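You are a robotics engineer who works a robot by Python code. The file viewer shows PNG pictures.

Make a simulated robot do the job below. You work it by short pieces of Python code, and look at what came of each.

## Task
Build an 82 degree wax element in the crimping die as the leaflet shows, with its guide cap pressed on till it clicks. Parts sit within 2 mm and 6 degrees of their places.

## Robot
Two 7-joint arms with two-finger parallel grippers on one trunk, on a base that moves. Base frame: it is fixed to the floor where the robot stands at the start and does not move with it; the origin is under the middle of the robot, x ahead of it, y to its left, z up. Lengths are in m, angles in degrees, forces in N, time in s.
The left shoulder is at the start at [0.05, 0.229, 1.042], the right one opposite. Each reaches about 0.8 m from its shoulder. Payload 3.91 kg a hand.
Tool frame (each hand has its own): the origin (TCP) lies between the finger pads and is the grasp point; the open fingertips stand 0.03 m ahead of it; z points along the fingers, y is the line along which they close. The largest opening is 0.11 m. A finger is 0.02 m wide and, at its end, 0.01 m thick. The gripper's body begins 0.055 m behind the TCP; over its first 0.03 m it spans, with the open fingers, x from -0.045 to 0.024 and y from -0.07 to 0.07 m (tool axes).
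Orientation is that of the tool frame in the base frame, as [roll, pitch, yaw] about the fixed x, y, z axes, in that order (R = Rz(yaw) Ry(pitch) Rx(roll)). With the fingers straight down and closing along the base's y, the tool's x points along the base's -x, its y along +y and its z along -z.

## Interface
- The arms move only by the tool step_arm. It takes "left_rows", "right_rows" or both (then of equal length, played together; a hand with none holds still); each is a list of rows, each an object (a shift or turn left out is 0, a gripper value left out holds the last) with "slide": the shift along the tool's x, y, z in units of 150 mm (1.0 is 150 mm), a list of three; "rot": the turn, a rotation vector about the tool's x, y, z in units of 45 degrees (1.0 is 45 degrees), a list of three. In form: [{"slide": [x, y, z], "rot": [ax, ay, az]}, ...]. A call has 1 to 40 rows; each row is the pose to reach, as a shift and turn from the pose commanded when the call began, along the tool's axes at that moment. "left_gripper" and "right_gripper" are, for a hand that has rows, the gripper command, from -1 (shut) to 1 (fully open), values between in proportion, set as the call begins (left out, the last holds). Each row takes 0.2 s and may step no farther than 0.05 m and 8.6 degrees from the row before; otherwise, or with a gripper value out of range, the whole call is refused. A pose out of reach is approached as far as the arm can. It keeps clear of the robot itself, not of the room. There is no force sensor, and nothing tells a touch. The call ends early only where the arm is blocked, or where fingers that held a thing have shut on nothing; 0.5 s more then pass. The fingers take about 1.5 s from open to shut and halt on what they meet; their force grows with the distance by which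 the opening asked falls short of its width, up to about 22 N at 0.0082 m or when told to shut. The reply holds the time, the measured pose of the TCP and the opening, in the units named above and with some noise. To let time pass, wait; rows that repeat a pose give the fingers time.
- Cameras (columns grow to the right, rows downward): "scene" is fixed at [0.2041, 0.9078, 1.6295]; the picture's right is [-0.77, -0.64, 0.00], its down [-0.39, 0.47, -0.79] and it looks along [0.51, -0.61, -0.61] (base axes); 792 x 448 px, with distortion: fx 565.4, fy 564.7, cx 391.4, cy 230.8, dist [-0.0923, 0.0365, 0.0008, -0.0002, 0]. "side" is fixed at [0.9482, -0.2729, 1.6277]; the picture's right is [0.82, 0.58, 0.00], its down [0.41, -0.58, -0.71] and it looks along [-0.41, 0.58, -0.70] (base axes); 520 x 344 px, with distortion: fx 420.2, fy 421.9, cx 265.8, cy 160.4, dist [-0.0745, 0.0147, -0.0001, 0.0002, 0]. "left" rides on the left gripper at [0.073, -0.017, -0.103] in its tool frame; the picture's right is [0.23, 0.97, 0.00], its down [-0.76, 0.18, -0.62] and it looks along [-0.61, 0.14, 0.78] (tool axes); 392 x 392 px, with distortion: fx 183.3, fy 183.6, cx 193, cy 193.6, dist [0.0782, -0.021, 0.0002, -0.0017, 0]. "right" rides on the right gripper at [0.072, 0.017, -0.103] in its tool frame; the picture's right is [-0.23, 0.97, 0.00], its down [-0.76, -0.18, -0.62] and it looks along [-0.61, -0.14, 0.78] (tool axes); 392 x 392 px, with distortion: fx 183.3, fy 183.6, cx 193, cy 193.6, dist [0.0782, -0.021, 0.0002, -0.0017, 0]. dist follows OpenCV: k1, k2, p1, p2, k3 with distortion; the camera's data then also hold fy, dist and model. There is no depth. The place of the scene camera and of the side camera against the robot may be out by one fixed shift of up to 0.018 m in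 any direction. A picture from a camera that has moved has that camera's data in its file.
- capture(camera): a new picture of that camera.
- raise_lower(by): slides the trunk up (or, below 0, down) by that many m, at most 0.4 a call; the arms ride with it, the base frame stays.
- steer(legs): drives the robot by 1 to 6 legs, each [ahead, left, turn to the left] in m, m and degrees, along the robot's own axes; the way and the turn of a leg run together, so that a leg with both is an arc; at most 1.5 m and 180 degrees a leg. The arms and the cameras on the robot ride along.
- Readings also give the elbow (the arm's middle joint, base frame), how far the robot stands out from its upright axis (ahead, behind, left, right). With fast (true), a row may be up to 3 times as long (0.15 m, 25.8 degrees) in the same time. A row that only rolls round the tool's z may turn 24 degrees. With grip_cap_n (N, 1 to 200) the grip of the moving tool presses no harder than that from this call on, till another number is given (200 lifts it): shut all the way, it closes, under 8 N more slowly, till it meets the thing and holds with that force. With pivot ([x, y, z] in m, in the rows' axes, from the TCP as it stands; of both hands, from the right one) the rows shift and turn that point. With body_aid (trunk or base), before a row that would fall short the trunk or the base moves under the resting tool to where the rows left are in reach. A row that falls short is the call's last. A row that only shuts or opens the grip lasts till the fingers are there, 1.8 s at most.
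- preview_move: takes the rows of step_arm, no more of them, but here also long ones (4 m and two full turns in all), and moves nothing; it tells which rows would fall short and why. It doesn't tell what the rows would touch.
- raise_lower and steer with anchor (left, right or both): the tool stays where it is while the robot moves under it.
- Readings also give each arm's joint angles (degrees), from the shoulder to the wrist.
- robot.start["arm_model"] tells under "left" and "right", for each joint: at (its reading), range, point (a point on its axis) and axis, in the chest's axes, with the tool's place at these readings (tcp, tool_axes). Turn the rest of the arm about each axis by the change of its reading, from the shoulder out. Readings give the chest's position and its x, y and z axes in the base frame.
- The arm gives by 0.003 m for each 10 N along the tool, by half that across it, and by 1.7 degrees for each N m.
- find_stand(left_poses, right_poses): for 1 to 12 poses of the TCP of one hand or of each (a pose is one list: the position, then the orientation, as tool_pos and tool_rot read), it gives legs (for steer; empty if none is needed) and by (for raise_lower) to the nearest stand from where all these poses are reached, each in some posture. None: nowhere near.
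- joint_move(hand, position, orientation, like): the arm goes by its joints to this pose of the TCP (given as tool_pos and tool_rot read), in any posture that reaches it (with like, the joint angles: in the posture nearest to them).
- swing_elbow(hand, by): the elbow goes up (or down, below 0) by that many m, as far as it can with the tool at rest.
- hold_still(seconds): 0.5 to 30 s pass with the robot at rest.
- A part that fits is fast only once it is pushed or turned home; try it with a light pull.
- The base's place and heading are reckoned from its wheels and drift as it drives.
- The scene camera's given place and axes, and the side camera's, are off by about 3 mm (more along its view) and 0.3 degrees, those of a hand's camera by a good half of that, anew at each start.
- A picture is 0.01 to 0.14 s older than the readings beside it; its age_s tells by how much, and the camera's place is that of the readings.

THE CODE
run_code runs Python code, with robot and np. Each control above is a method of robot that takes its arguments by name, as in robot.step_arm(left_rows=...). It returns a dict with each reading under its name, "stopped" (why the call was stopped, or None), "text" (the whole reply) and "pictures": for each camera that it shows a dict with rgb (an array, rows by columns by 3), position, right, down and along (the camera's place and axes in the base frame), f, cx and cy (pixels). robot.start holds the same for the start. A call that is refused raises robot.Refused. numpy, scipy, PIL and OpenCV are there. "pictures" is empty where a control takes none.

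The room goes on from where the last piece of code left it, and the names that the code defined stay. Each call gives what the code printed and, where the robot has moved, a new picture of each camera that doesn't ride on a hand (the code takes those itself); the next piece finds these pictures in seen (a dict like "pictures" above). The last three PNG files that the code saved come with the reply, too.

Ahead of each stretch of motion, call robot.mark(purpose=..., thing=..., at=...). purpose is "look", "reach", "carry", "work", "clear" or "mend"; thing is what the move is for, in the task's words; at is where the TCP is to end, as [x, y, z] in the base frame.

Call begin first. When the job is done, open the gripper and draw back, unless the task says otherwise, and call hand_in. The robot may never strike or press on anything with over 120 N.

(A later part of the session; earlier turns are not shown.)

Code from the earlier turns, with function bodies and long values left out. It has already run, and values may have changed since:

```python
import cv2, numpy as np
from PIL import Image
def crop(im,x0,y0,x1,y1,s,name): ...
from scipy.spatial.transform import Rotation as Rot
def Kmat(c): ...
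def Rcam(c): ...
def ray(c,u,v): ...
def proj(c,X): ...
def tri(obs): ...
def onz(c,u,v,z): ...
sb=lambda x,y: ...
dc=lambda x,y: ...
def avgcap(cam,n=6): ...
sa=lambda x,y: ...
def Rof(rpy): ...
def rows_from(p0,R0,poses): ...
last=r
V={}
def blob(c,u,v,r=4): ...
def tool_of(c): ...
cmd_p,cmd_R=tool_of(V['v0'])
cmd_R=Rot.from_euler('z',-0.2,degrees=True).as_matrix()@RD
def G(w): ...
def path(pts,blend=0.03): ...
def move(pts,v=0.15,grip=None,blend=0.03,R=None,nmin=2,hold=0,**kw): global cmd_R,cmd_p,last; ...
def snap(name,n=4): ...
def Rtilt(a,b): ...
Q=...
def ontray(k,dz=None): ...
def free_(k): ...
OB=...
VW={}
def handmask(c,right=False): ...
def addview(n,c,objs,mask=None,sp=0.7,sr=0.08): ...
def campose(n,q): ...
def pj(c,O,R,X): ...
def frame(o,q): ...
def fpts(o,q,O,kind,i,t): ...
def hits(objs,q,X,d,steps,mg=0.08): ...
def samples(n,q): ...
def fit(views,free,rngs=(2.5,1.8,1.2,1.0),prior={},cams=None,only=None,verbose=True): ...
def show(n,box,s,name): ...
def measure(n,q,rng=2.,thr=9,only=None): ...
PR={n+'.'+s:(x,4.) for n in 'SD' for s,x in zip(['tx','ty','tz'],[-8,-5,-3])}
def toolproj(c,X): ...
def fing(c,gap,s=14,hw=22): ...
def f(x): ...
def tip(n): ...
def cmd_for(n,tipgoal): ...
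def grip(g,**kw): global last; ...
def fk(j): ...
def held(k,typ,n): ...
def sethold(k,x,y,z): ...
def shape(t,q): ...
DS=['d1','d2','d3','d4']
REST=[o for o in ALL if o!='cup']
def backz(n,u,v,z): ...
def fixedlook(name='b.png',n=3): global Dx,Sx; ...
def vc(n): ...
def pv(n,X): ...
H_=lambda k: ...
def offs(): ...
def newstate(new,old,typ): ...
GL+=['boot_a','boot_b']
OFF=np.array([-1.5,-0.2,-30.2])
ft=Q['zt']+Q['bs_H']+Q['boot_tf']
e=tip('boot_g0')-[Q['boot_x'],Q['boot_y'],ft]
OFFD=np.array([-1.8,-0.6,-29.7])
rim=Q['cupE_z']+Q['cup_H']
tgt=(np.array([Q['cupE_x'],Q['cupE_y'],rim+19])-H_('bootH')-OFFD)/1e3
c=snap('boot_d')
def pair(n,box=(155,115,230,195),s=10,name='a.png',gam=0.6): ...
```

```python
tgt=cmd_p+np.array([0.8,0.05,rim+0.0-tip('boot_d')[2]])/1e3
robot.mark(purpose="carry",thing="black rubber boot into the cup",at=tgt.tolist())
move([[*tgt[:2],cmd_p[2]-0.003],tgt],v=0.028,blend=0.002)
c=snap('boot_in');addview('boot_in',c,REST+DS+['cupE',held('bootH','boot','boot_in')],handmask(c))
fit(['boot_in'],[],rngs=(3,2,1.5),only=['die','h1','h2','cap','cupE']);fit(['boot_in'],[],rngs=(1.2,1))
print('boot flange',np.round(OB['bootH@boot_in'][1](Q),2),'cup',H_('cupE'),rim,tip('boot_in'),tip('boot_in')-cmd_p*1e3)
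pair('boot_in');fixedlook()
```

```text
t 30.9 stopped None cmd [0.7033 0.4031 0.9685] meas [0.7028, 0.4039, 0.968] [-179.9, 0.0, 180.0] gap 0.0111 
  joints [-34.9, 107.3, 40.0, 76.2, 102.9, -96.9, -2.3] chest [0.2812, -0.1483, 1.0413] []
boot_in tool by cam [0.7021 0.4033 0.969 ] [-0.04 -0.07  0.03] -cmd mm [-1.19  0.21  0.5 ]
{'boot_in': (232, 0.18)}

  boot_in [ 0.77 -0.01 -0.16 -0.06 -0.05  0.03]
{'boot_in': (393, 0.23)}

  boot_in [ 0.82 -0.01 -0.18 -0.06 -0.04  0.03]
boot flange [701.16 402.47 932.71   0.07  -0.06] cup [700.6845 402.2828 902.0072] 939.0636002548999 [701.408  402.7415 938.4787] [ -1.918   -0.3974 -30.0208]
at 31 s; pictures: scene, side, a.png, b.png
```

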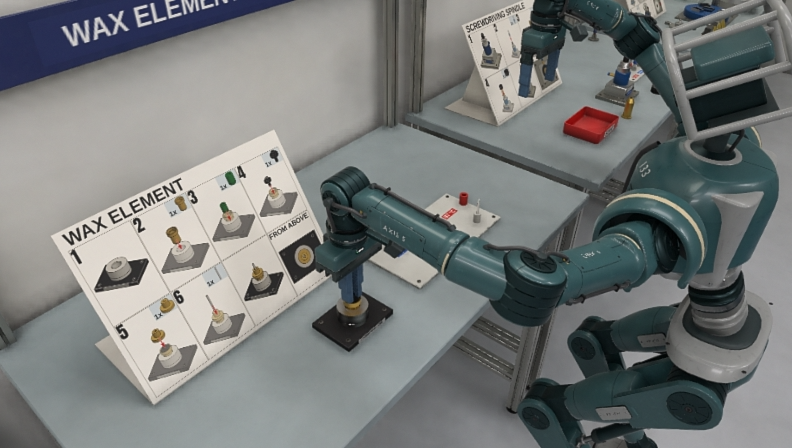

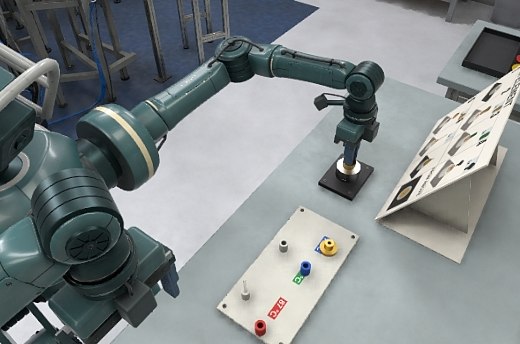

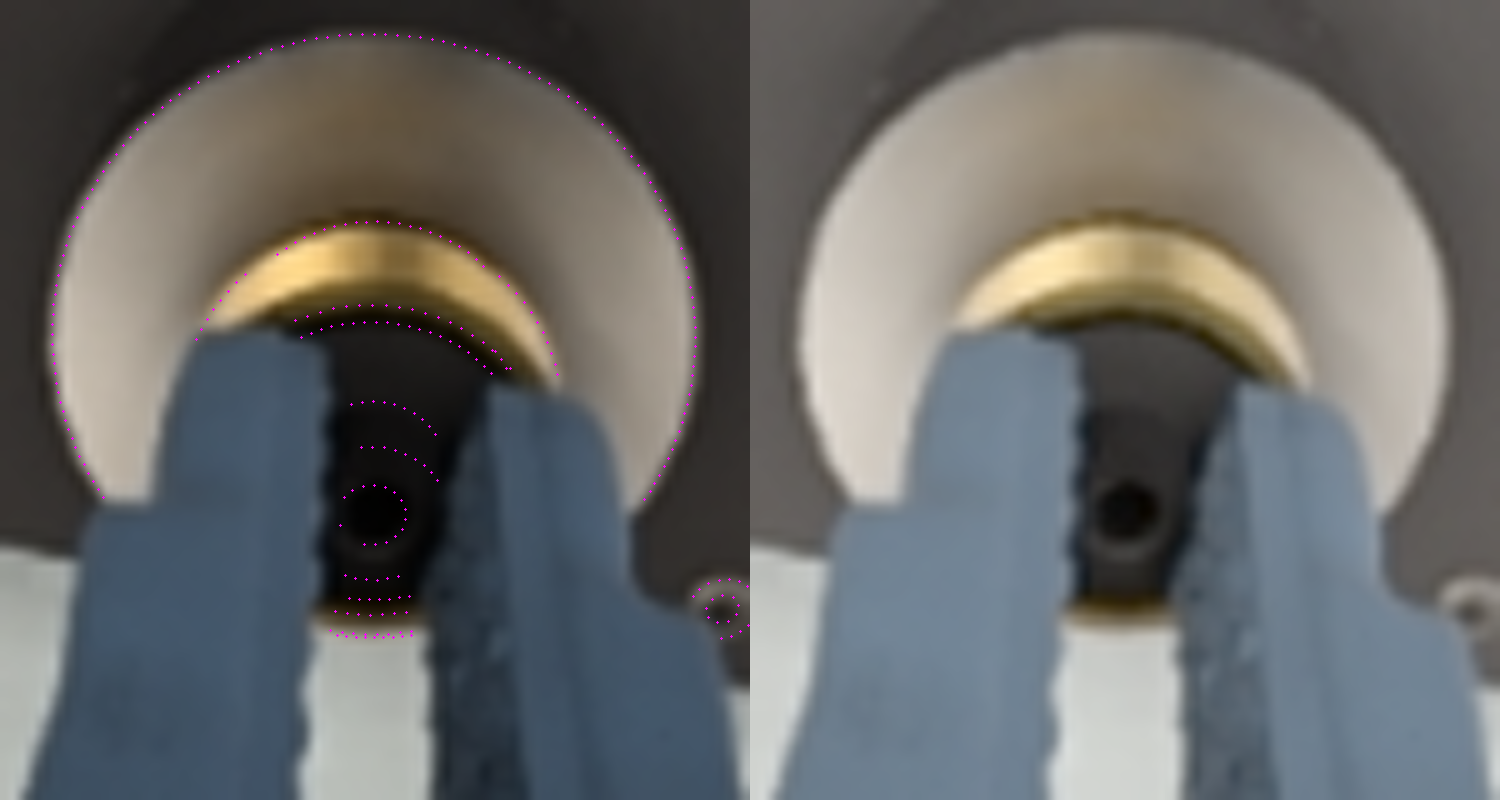

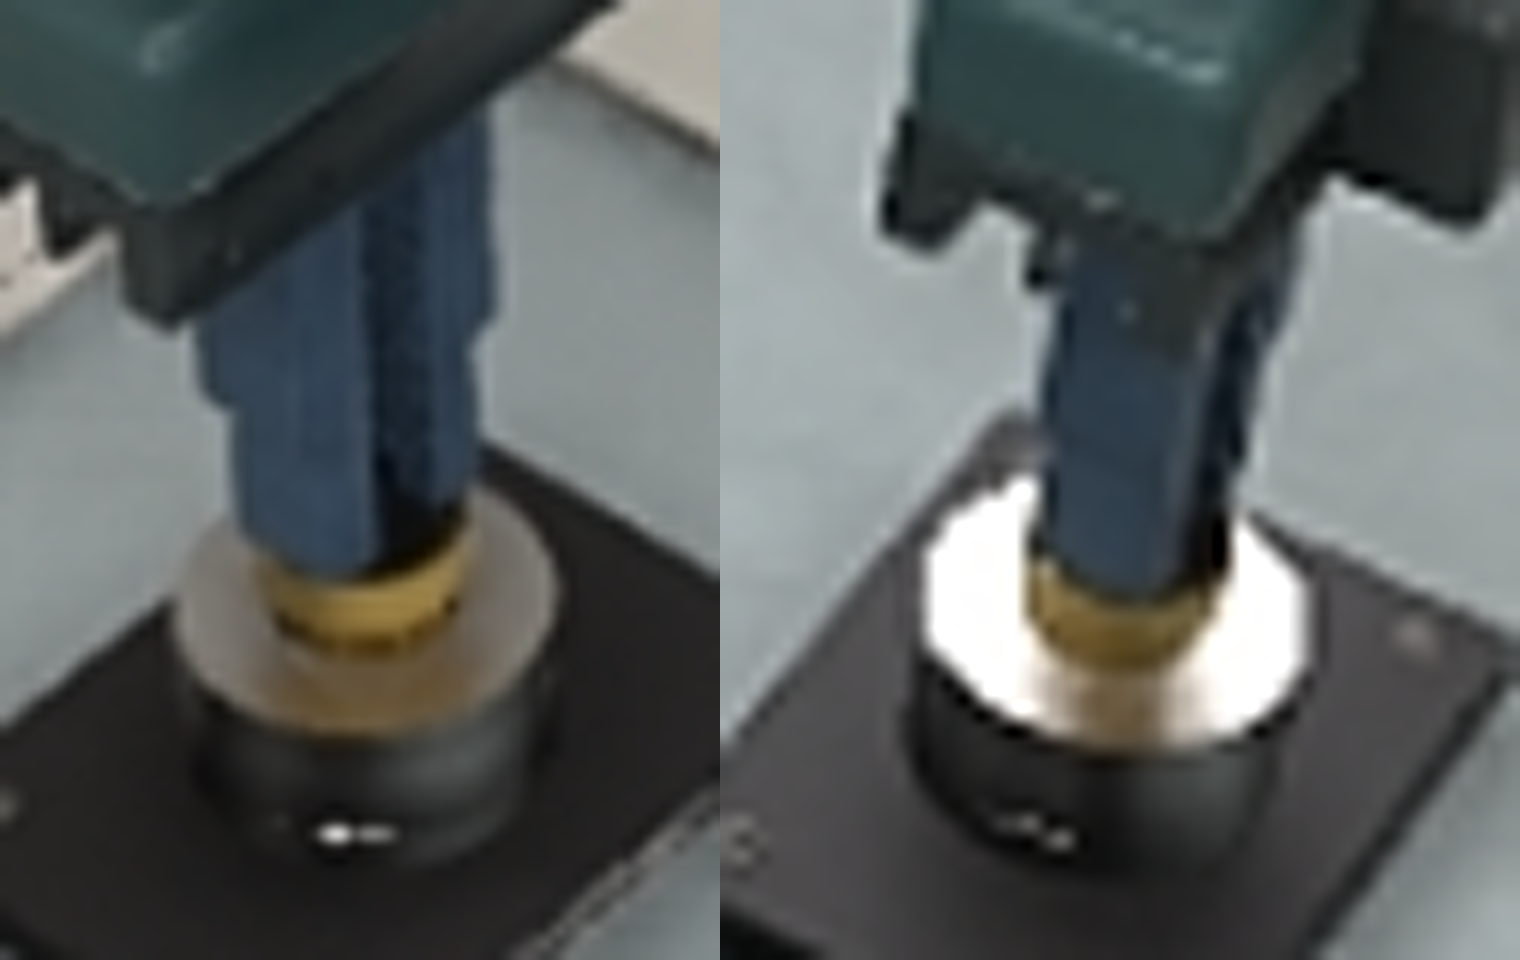

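```python
robot.mark(purpose="clear",thing="rubber boot in the cup",at=(cmd_p+[0,0,0.001]).tolist())
move([cmd_p+[0,0,0.001]],v=0.02,grip=G(0.038))
assert last['left_finger_gap']>0.025
c=snap('boot_rel');newstate('cupF','cupE','cup');newstate('bootF','cupE','boot');Q['bootF_z']=932.7
addview('boot_rel',c,REST+DS+['cupF','bootF'],handmask(c))
fit(['boot_rel'],[],rngs=(3,2,1.5),only=['die','h1','h2','cap']);fit(['boot_rel'],['cupF_x','cupF_y','bootF_x','bootF_y'],rngs=(1.5,1.2,1))
pair('boot_rel')
assert np.hypot(Q['bootF_x']-Q['cupF_x'],Q['bootF_y']-Q['cupF_y'])<1.8
OFF=np.array([-1.4,-0.2,-30.3])
tgt=(np.array([Q['cap_x'],Q['cap_y']+0.2,Q['zt']+Q['cap_hf']+1.0])-OFF)/1e3
robot.mark(purpose="reach",thing="guide cap",at=tgt.tolist())
move([[*cmd_p[:2],1.005],[*tgt[:2],0.995],tgt],v=0.18,blend=[(0.022,0.04),(0.05,0.035)],hold=1)
c=snap('cap_g0');addview('cap_g0',c,REST+DS+['cupF','bootF'],handmask(c))
fit(['cap_g0'],[],rngs=(3,2,1.5,1));fixedlook()
GL+=['bootH_x','bootH_y','cupF_x','cupF_y','bootF_x','bootF_y','bootF_z']
addview('S_1',Sx,['die','cupF','bootF']);addview('D_1',Dx,['die','cupF','bootF'])
def gfit(verbose=False,extra=[]): fit(list(VW),GL+extra,rngs=(1.2,1),prior=PR,verbose=verbose,cams=[n for n in VW if n[:2] not in('S_','D_','R_')])
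gfit(True)
e=tip('cap_g0')-[Q['cap_x'],Q['cap_y'],Q['zt']+Q['cap_hf']];print('tip-flange',e,'off',tip('cap_g0')-cmd_p*1e3)
show('cap_g0',(0,0,392,240),4,'c.png');
```

```text
t 32.0 stopped None cmd [0.7033 0.4031 0.9695] meas [0.703, 0.4044, 0.97] [-179.9, 0.0, 180.0] gap 0.0383 
  joints [-34.8, 107.4, 40.0, 76.1, 102.9, -97.0, -2.3] chest [0.2813, -0.1483, 1.0412] []
boot_rel tool by cam [0.7036 0.4033 0.9698] [0.04 0.04 0.02] -cmd mm [0.31 0.16 0.34]
{'boot_rel': (194, 0.16)}

  boot_rel [-0.55 -0.56 -0.41  0.06 -0.05  0.05]
{'boot_rel': (613, 0.24)}
cupF_x 700.60±0.08; cupF_y 402.12±0.07; bootF_x 701.52±0.09; bootF_y 402.36±0.10
  boot_rel [-0.52 -0.49 -0.45  0.04 -0.04  0.04]
t 35.0 stopped None cmd [0.7674 0.1954 0.9273] meas [0.7654, 0.1951, 0.9281] [-179.9, 0.0, 180.0] gap 0.0383 
  joints [-49.5, 127.3, 46.0, 91.4, 113.2, -80.4, 27.7] chest [0.2813, -0.1483, 1.0416] []
cap_g0 tool by cam [0.7665 0.1947 0.9286] [ 0.1   0.03 -0.06] -cmd mm [-0.91 -0.64  1.31]
{'cap_g0': (468, 0.25)}

  cap_g0 [ 0.17  0.67 -1.31  0.11  0.02  0.01]
{'S': (739, 0.26), 'D': (706, 0.27), 'R': (228, 0.32), 'v0': (607, 0.24), 'cup_h': (865, 0.21), 'cup_g0': (966, 0.2), 'cup_g1': (997, 0.21), 'cup_d': (482, 0.22), 'cup_in': (390, 0.2), 'cup_rel': (427, 0.21), 'pel_g0': (646, 0.25), 'pel_g1': (569, 0.23), 'pel_d': (435, 0.21), 'pel_in': (415, 0.21), 'pel_rel': (426, 0.26), 'boot_g0': (424, 0.19), 'boot_g1': (257, 0.2), 'boot_d': (436, 0.21), 'boot_in': (392, 0.2), 'boot_rel': (620, 0.23), 'cap_g0': (470, 0.23), 'S_1': (277, 0.26), 'D_1': (120, 0.71)}
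cup_x 737.89±0.34; cup_y 31.89±0.28; green_x 687.79±0.23; green_y 216.91±0.22; blue_x 754.92±0.29; blue_y 122.21±0.26; red_x 752.24±0.39; red_y -25.14±0.32; bs_x 689.96±0.26; bs_y 142.56±0.23; boot_x 690.02±0.25; boot_y 142.91±0.23; cap_x 765.99±0.26; cap_y 195.07±0.25; ps_x 690.81±0.34; ps_y 12.97±0.28; die_x 700.54±0.26; die_y 402.44±0.25; h1_x 668.32±0.22; h1_y 250.61±0.22; h2_x 794.11±0.30; h2_y 251.06±0.29; h3_x 670.04±0.38; h3_y -25.14±0.30; h4_x 795.62±0.46; h4_y -24.54±0.38; zt 889.07±0.20; die_z 921.77±0.19; scr_r 4.19±0.02; cup_rb 11.78±0.07; cup_h1 27.47±0.20; cup_rc 15.91±0.03; cup_H 36.98±0.13; cup_ri 13.86±0.02; pel_r 9.54±0.02; pel_H 23.78±0.07; pel_ri 4.93±0.03; bs_r 8.96±0.04; bs_H 21.51±0.10; boot_rf 12.56±0.02; boot_tf 5.20±0.09; boot_rk 5.92±0.03; boot_H 12.62±0.09; boot_ri 2.69±0.06; cap_rf 18.39±0.04; cap_hf 7.31±0.11; cap_rb 9.44±0.04; cap_H 22.33±0.09; cap_ri 3.85±0.06; ps_r 8.00±0.03; ps_H 21.28±0.13; die_r 28.08±0.04; die_ri 13.19±0.04; L.rx 0.11±0.04; L.ry 0.16±0.04; L.rz 0.10±0.06; d1_x 667.69±0.24; d1_y 354.36±0.23; d2_x 666.98±0.29; d2_y 450.19±0.29; d3_x 733.53±0.27; d3_y 354.62±0.26; d4_x 732.78±0.34; d4_y 450.57±0.33; dscr_r 3.93±0.03; dscr_ri 1.82±0.03; dp_z 894.63±0.21; cupH_x 1.13±0.08; cupH_y -0.40±0.04; cupD_x 700.18±0.26; cupD_y 401.86±0.25; cupD_z 902.33±0.22; pelH_x 0.96±0.06; pelH_y -0.16±0.05; cupE_x 700.81±0.27; cupE_y 402.28±0.25; boot_a -0.13±0.22; boot_b -0.35±0.20; bootH_x -0.06±0.06; bootH_y -0.24±0.11; cupF_x 700.71±0.27; cupF_y 402.18±0.25; bootF_x 701.46±0.29; bootF_y 402.32±0.26; bootF_z 933.09±0.30
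  S [-9.34 -3.49 -3.09 -0.05  0.07 -0.05]
  D [-5.79 -1.77 -1.8   0.01  0.09  0.01]
  R [-1.97  1.53  1.61 -0.09  0.02 -0.12]
  v0 [-0.14  0.73  0.13  0.06  0.02 -0.01]
  cup_h [ 0.16  1.07  0.06  0.   -0.   -0.03]
  cup_g0 [ 0.21 -0.57 -1.65  0.03  0.01 -0.08]
  cup_g1 [ 0.11 -0.56 -1.57  0.04  0.   -0.08]
  cup_d [-0.51 -1.02  1.49 -0.11 -0.05 -0.01]
  cup_in [-0.59 -0.62  0.71 -0.05  0.   -0.04]
  cup_rel [ 0.42 -0.42  0.61  0.02 -0.03 -0.01]
  pel_g0 [ 0.22  0.55 -0.88  0.01  0.08  0.08]
  pel_g1 [ 0.06  0.34 -1.08  0.02  0.06  0.08]
  pel_d [-0.32  0.83  0.25 -0.01  0.02  0.01]
  pel_in [ 0.23 -0.32  0.47 -0.03 -0.05  0.05]
  pel_rel [ 0.45 -0.45  0.3  -0.05 -0.06  0.05]
  boot_g0 [-0.56 -0.14  0.57 -0.01  0.05  0.01]
  boot_g1 [-0.67 -0.39  0.63  0.03  0.03  0.03]
  boot_d [ 0.31 -0.15 -0.28  0.01  0.   -0.11]
  boot_in [ 0.77 -0.07  0.08 -0.06 -0.04  0.03]
  boot_rel [-0.57 -0.46 -0.24  0.01 -0.04  0.04]
  cap_g0 [ 0.1   0.74 -0.98  0.1   0.02 -0.  ]
tip-flange [-1.0486  0.1114  0.9432] off [ -2.4994  -0.1663 -30.0001]
at 35 s; pictures: scene, side, a.png, b.png, c.png
```

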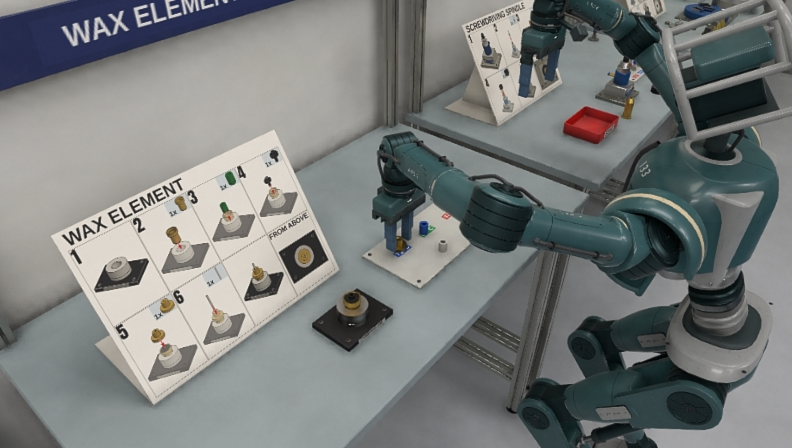

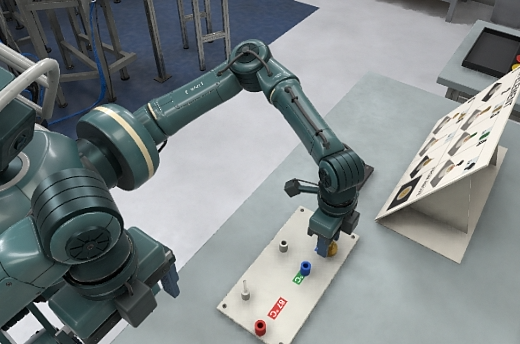

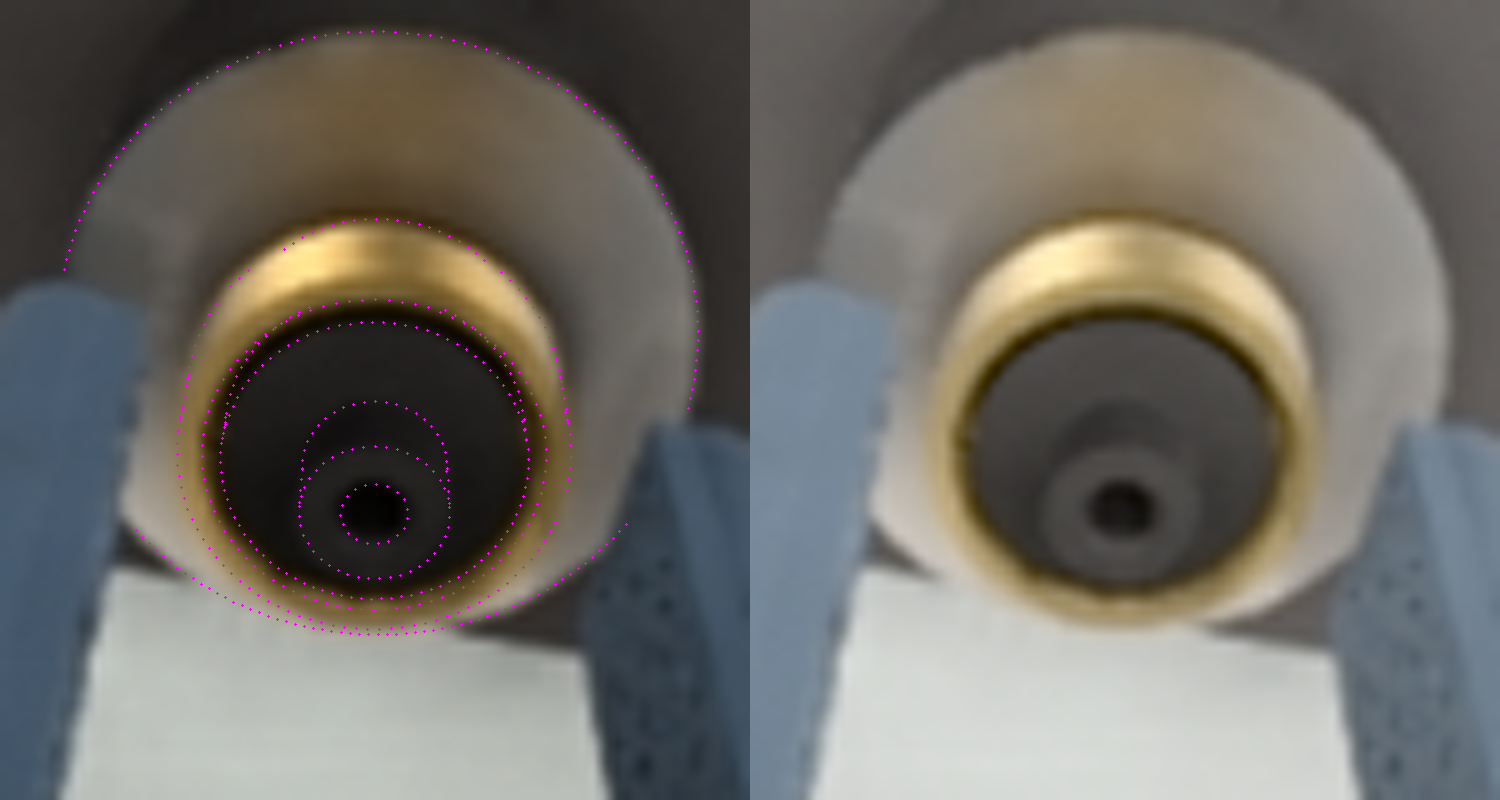

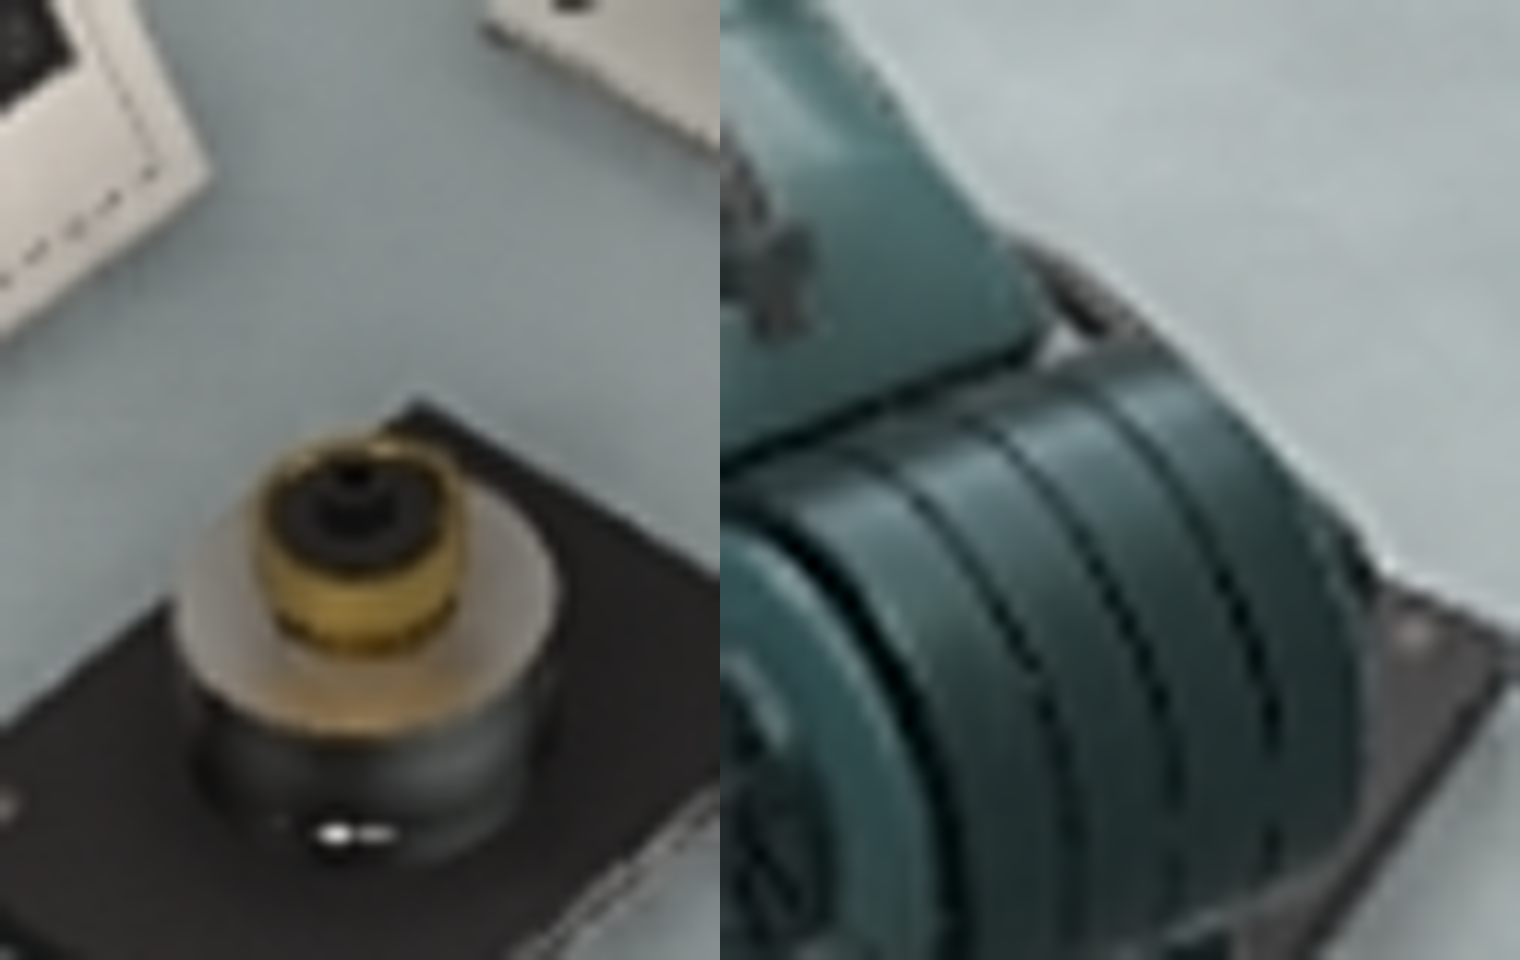

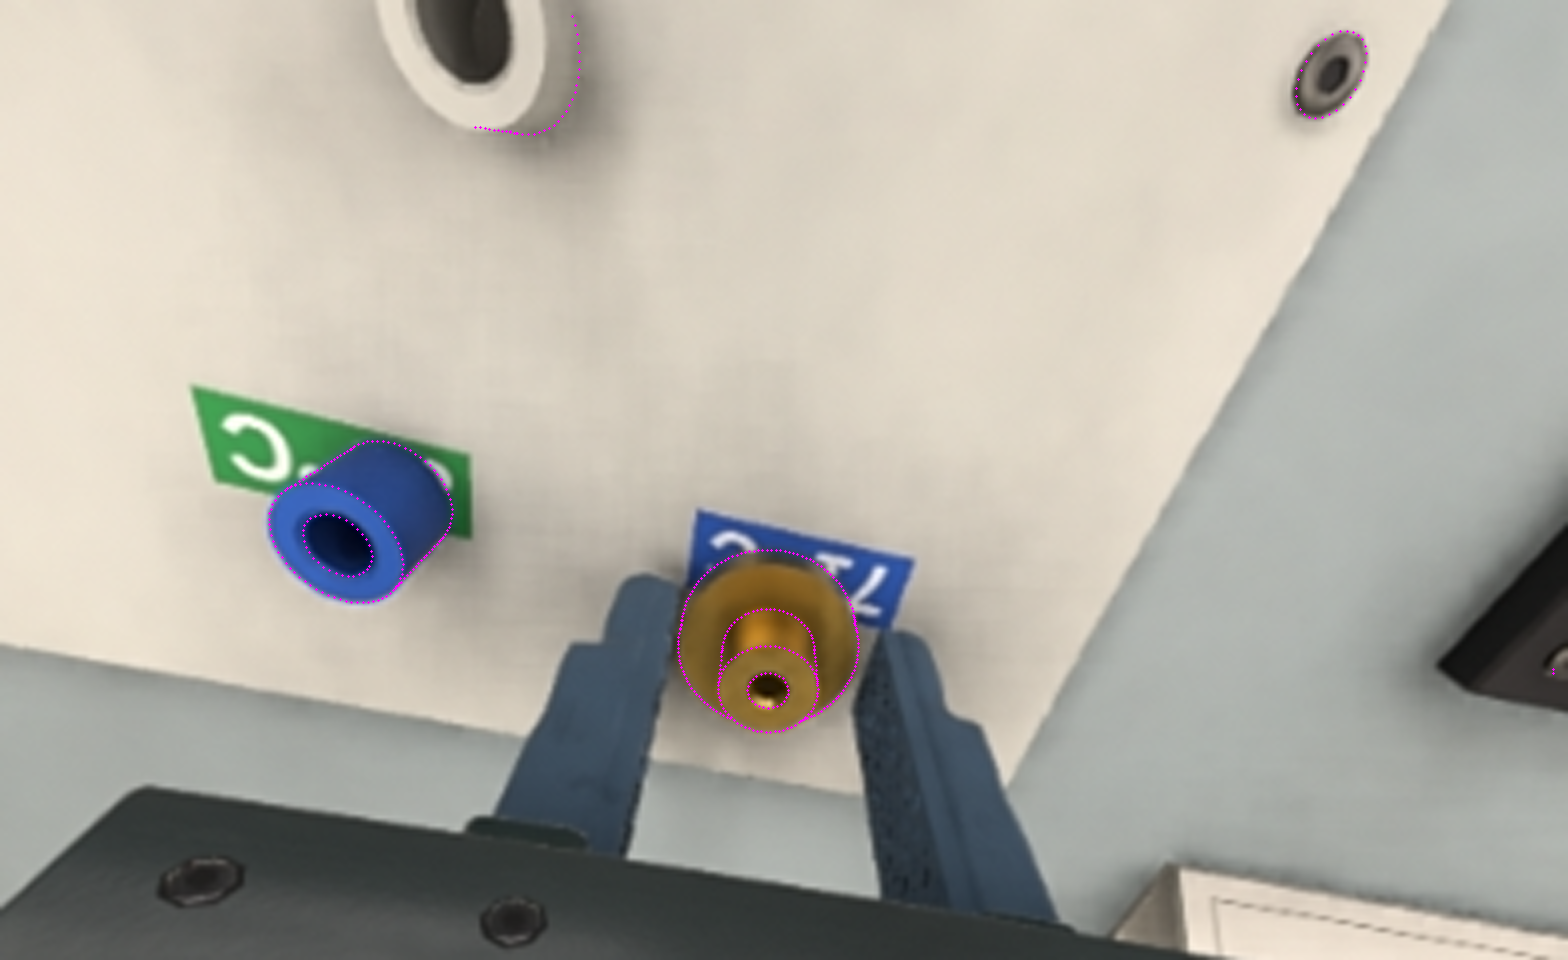

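```python
del VW['D_1'];gfit()
grip(-1,grip_cap_n=200)
c=snap('cap_g1');REST.remove('cap')
sethold('capH',*(np.array([Q['cap_x'],Q['cap_y'],Q['zt']])-tip('cap_g0')))
addview('cap_g1',c,REST+DS+[held('capH','cap','cap_g1')],handmask(c),sp=3)
fit(['cap_g1'],['capH_x','capH_y'],rngs=(2.5,2,1.5,1))
assert 0.015<last['left_finger_gap']<0.021
OFFD=np.array([-2.1,-0.6,-29.7])
rim=Q['cupF_z']+Q['cup_H']
tgt=(np.array([Q['cupF_x'],Q['cupF_y'],rim+9])-H_('capH')-OFFD)/1e3
robot.mark(purpose="carry",thing="guide cap onto the cup",at=(tgt-[0,0,0.011]).tolist())
move([[*cmd_p[:2],tgt[2]+0.015],tgt+[0,0,0.025],tgt],v=0.18,blend=[(0.04,0.04),(0.04,0.018)],hold=1)
c=snap('cap_d');addview('cap_d',c,REST+DS+['cupF','bootF',held('capH','cap','cap_d')],handmask(c))
fit(['cap_d'],[],rngs=(3,2,1.5),only=['die','h1','h2']);fit(['cap_d'],['capH_x','capH_y'],rngs=(1.2,1))
print('cap',np.round(OB['capH@cap_d'][1](Q),2),'cup',H_('cupF'),H_('bootF'),rim,tip('cap_d')-cmd_p*1e3)
pair('cap_d');fixedlook()
```

```text
t 35.8 None gap 0.0182 [0.7655, 0.1951, 0.928]
cap_g1 tool by cam [0.7665 0.1947 0.9286] [ 0.09  0.03 -0.06] -cmd mm [-0.91 -0.64  1.31]
{'cap_g1': (394, 0.26)}
capH_x 1.06±0.06; capH_y -0.16±0.07
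  cap_g1 [ 0.04  0.79 -1.17  0.09 -0.01 -0.01]
t 38.7 stopped None cmd [0.7018 0.4029 0.9859] meas [0.7016, 0.4036, 0.9868] [180.0, 0.0, 180.0] gap 0.0182 
  joints [-34.2, 107.7, 41.6, 75.3, 102.7, -99.4, -2.5] chest [0.2835, -0.1489, 1.0421] []
cap_d tool by cam [0.7    0.4037 0.9856] [-0.02  0.11 -0.03] -cmd mm [-1.8   0.73 -0.31]
{'cap_d': (157, 0.13)}

  cap_d [ 1.12 -0.37  0.7  -0.03 -0.08 -0.06]
{'cap_d': (406, 0.17)}
capH_x 1.04±0.06; capH_y -0.27±0.08
  cap_d [ 1.15 -0.41  0.77 -0.02 -0.06 -0.05]
cap [700.62 402.47 947.81   0.21  -0.11] cup [700.7459 402.181  902.0072] [701.4309 402.2832 933.1672] 938.92415177371 [ -2.1744  -0.2303 -29.8101]
at 39 s; pictures: scene, side, a.png, b.png
```

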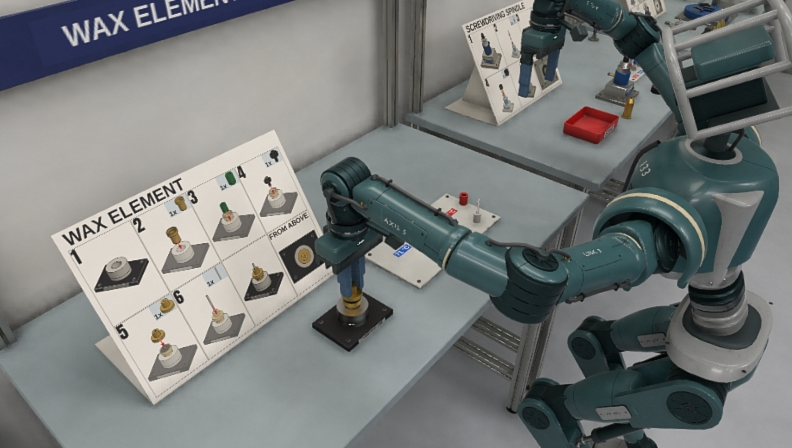

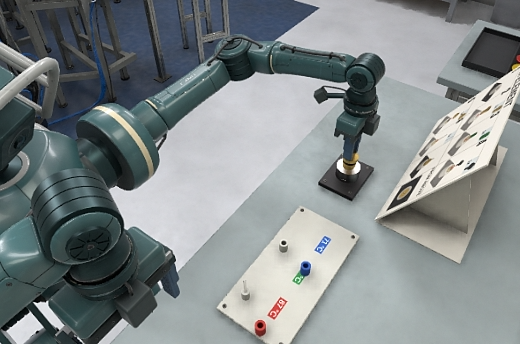

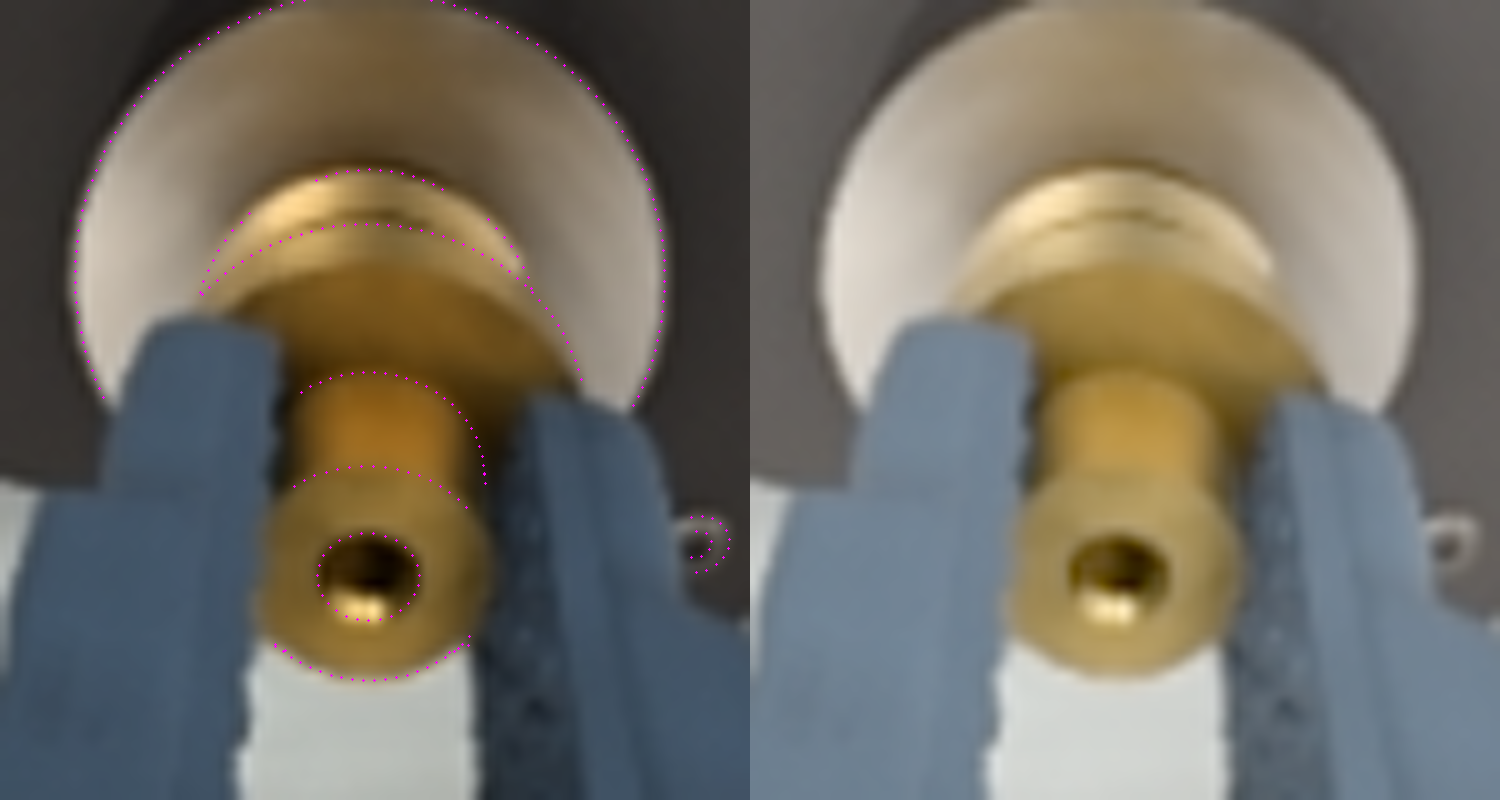

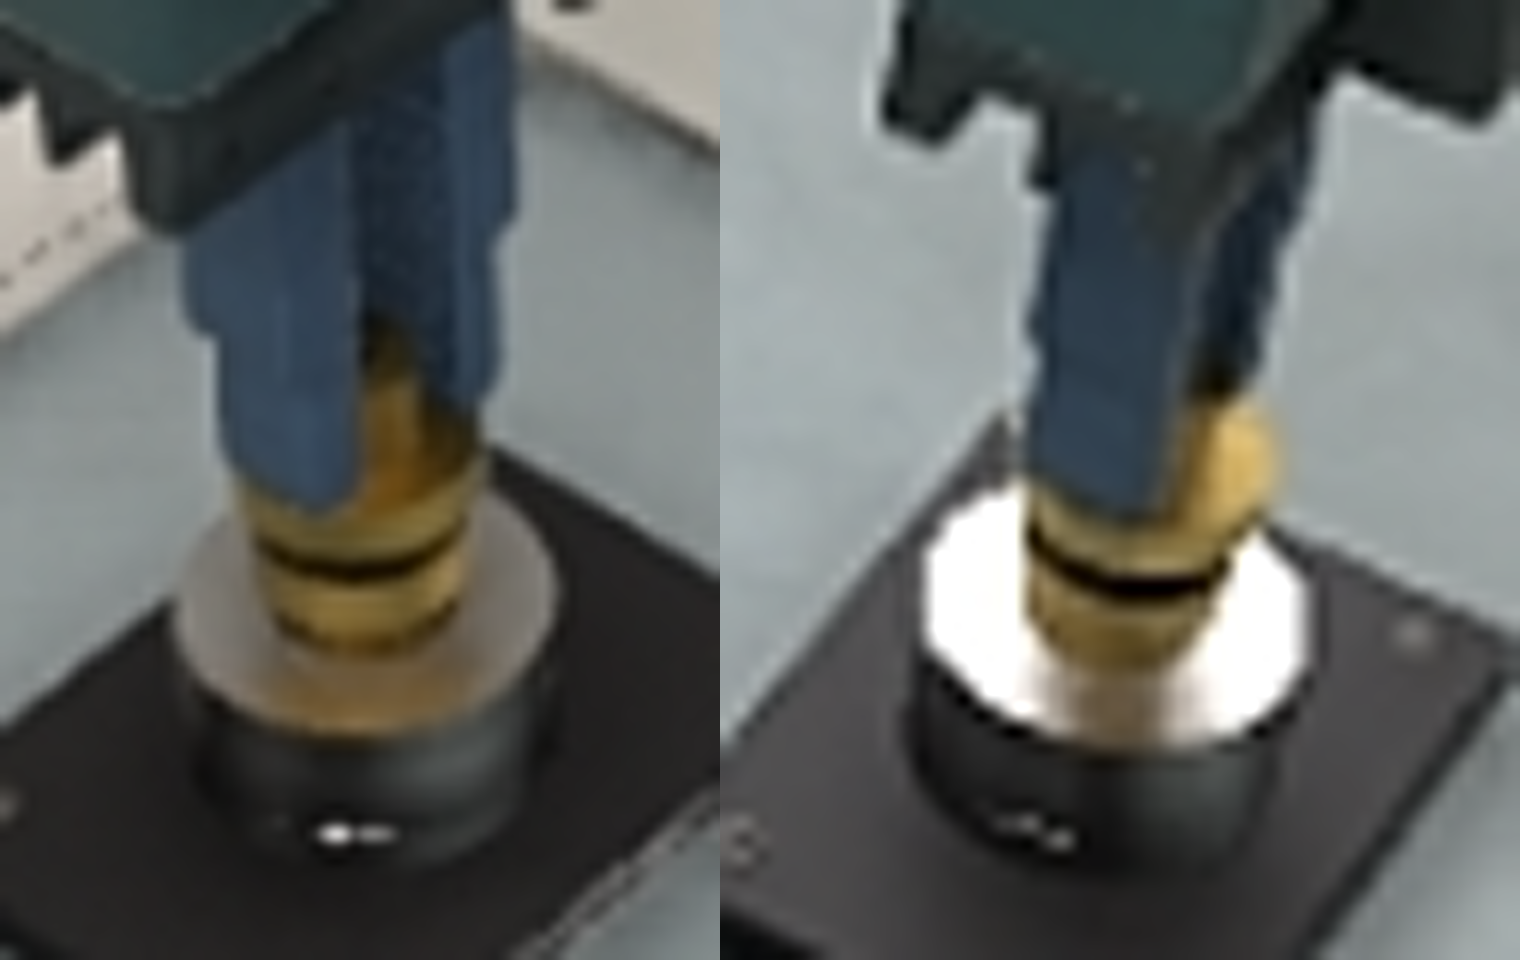

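```python
tgt=cmd_p+np.array([0.0,-0.25,-13.5])/1e3
robot.mark(purpose="carry",thing="guide cap onto the cup",at=tgt.tolist())
move([tgt],v=0.025)
def capstate(n):
    c=snap(n);k='capH'+n;sethold(k,*H_('capH'));addview(n,c,REST+DS+[held(k,'cap',n)],handmask(c))
    fit([n],[],rngs=(3,2,1.5),only=['die','h1','h2'],verbose=False);fit([n],[k+'_z',k+'_y'],rngs=(1.5,1.2,1))
    print('cap',np.round(OB[k+'@'+n][1](Q),2),'rim',round(rim,2),'tip',tip(n),'tip-cmd',tip(n)-cmd_p*1e3)
    pair(n);fixedlook();V[n]['S']=Sx;V[n]['D']=Dx
capstate('cap_on')
```

```text
t 40.1 stopped None cmd [0.7018 0.4027 0.9724] meas [0.701, 0.4046, 0.9747] [-179.9, 0.1, 180.0] gap 0.0182 
  joints [-34.8, 106.8, 41.0, 76.3, 102.3, -97.9, -2.2] chest [0.2834, -0.1491, 1.0421] []
cap_on tool by cam [0.7014 0.4038 0.9736] [ 0.03 -0.11 -0.13] -cmd mm [-0.43  1.12  1.26]
{'cap_on': (401, 0.22)}
capHcap_on_z -8.37±0.11; capHcap_on_y -0.24±0.07
  cap_on [-0.17 -0.39  0.61 -0.01  0.02 -0.08]
cap [700.63 402.62 935.51   0.07  -0.07] rim 938.92 tip [699.6056 402.8411 943.8775] tip-cmd [ -2.1823   0.1465 -28.4982]
at 40 s; pictures: scene, side, a.png, b.png
```

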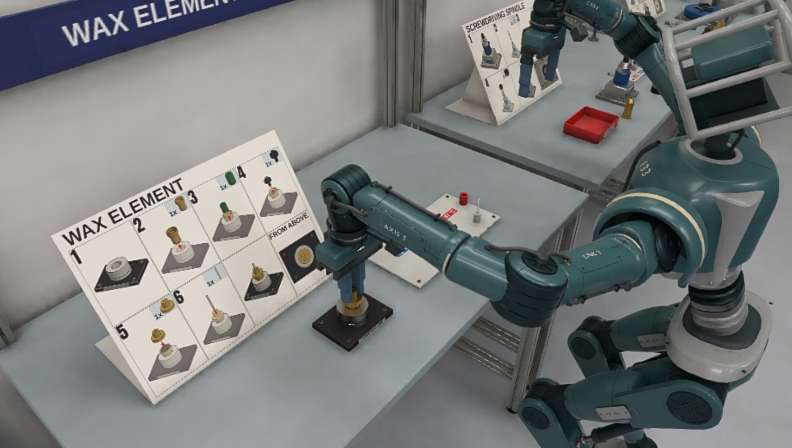

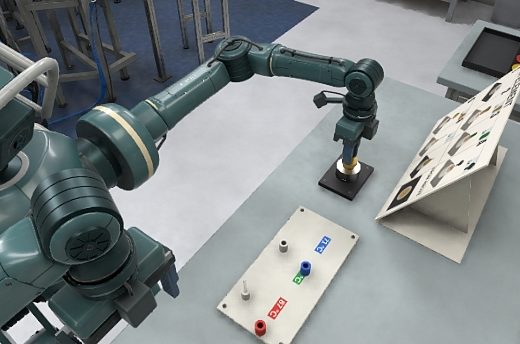

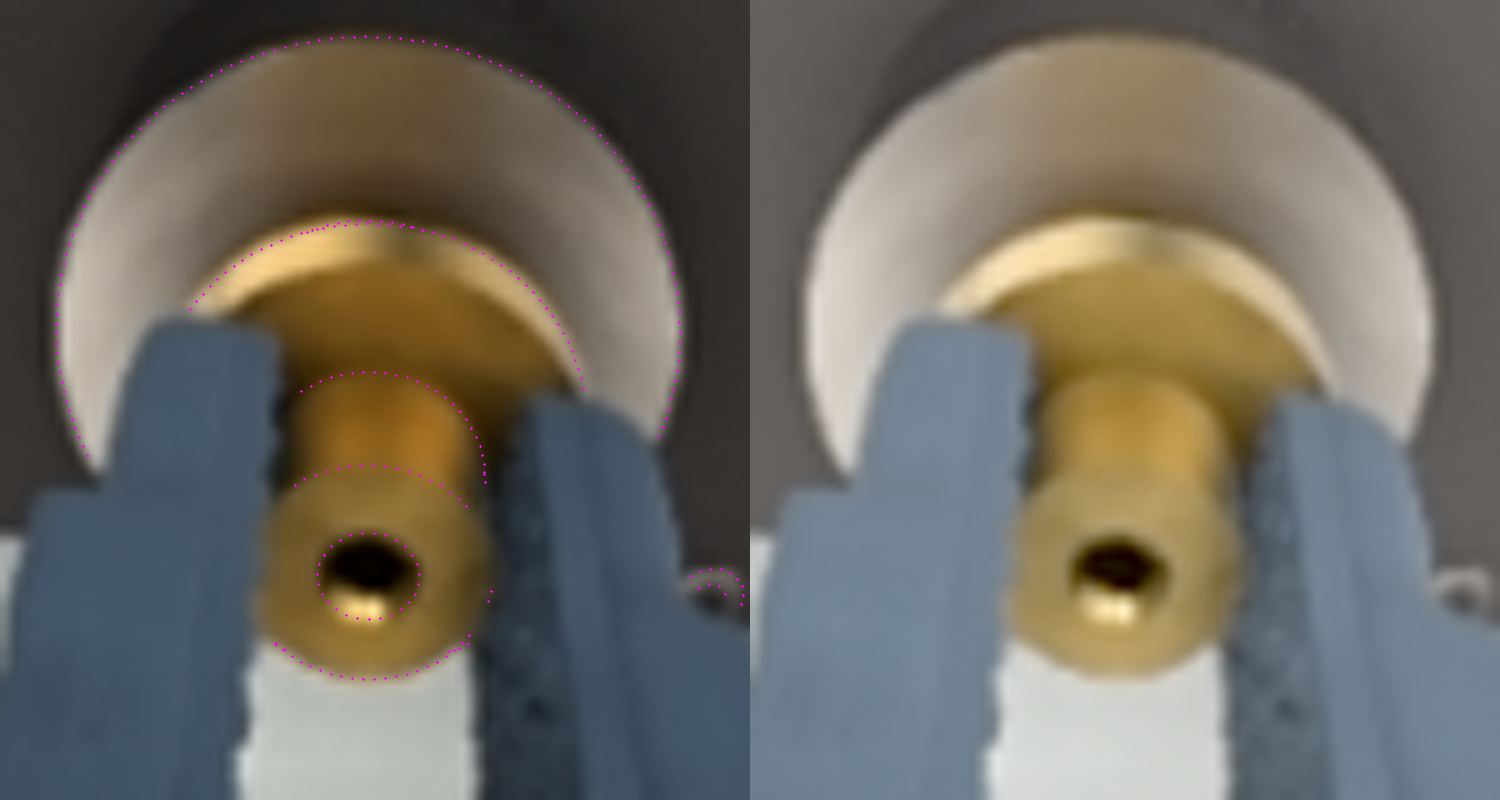

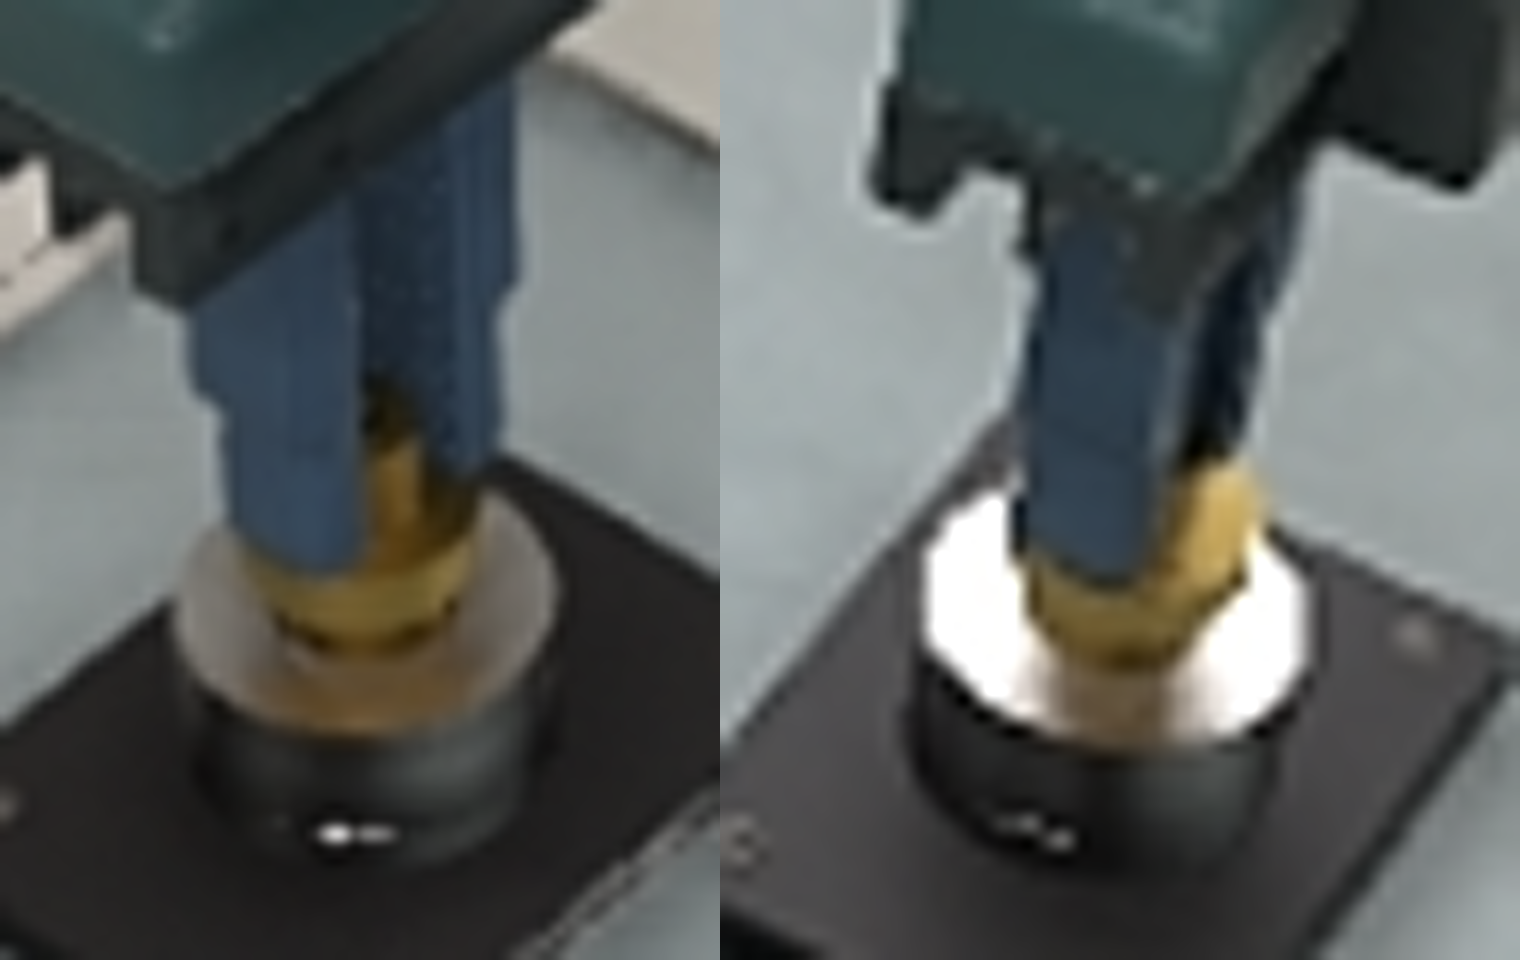

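```python
Rbase=cmd_R.copy();p_on=cmd_p.copy()
R1=Rbase@Rot.from_rotvec([0.7,0.7,0],degrees=True).as_matrix()
tgt=p_on+Rbase@[0,0,0.035]-R1@[0,0,0.035]-[0,0,0.012]
robot.mark(purpose="work",thing="press the guide cap on till it clicks",at=(p_on-[0,0,0.001]).tolist())
move([tgt],v=0.018,R=R1,hold=2)
capstate('cap_pr')
```

```text
t 41.8 stopped None cmd [0.7022 0.4031 0.9604] meas [0.7008, 0.4034, 0.9712] [180.0, -0.1, 180.0] gap 0.0183 
  joints [-35.5, 107.1, 40.7, 76.2, 102.5, -97.3, -2.3] chest [0.2813, -0.1484, 1.0435] []
cap_pr tool by cam [0.7011 0.4026 0.9709] [-0.04  0.11  0.03] -cmd mm [-1.11 -0.49 10.5 ]
{'cap_pr': (402, 0.22)}
capHcap_pr_z -6.50±0.11; capHcap_pr_y -0.04±0.07
  cap_pr [ 0.49 -0.19  0.12 -0.01  0.   -0.  ]
cap [700.92 401.97 934.14   0.27  -0.14] rim 938.92 tip [699.9113 401.9997 940.6479] tip-cmd [ -2.3057  -1.1211 -19.7226]
at 42 s; pictures: scene, side, a.png, b.png
```

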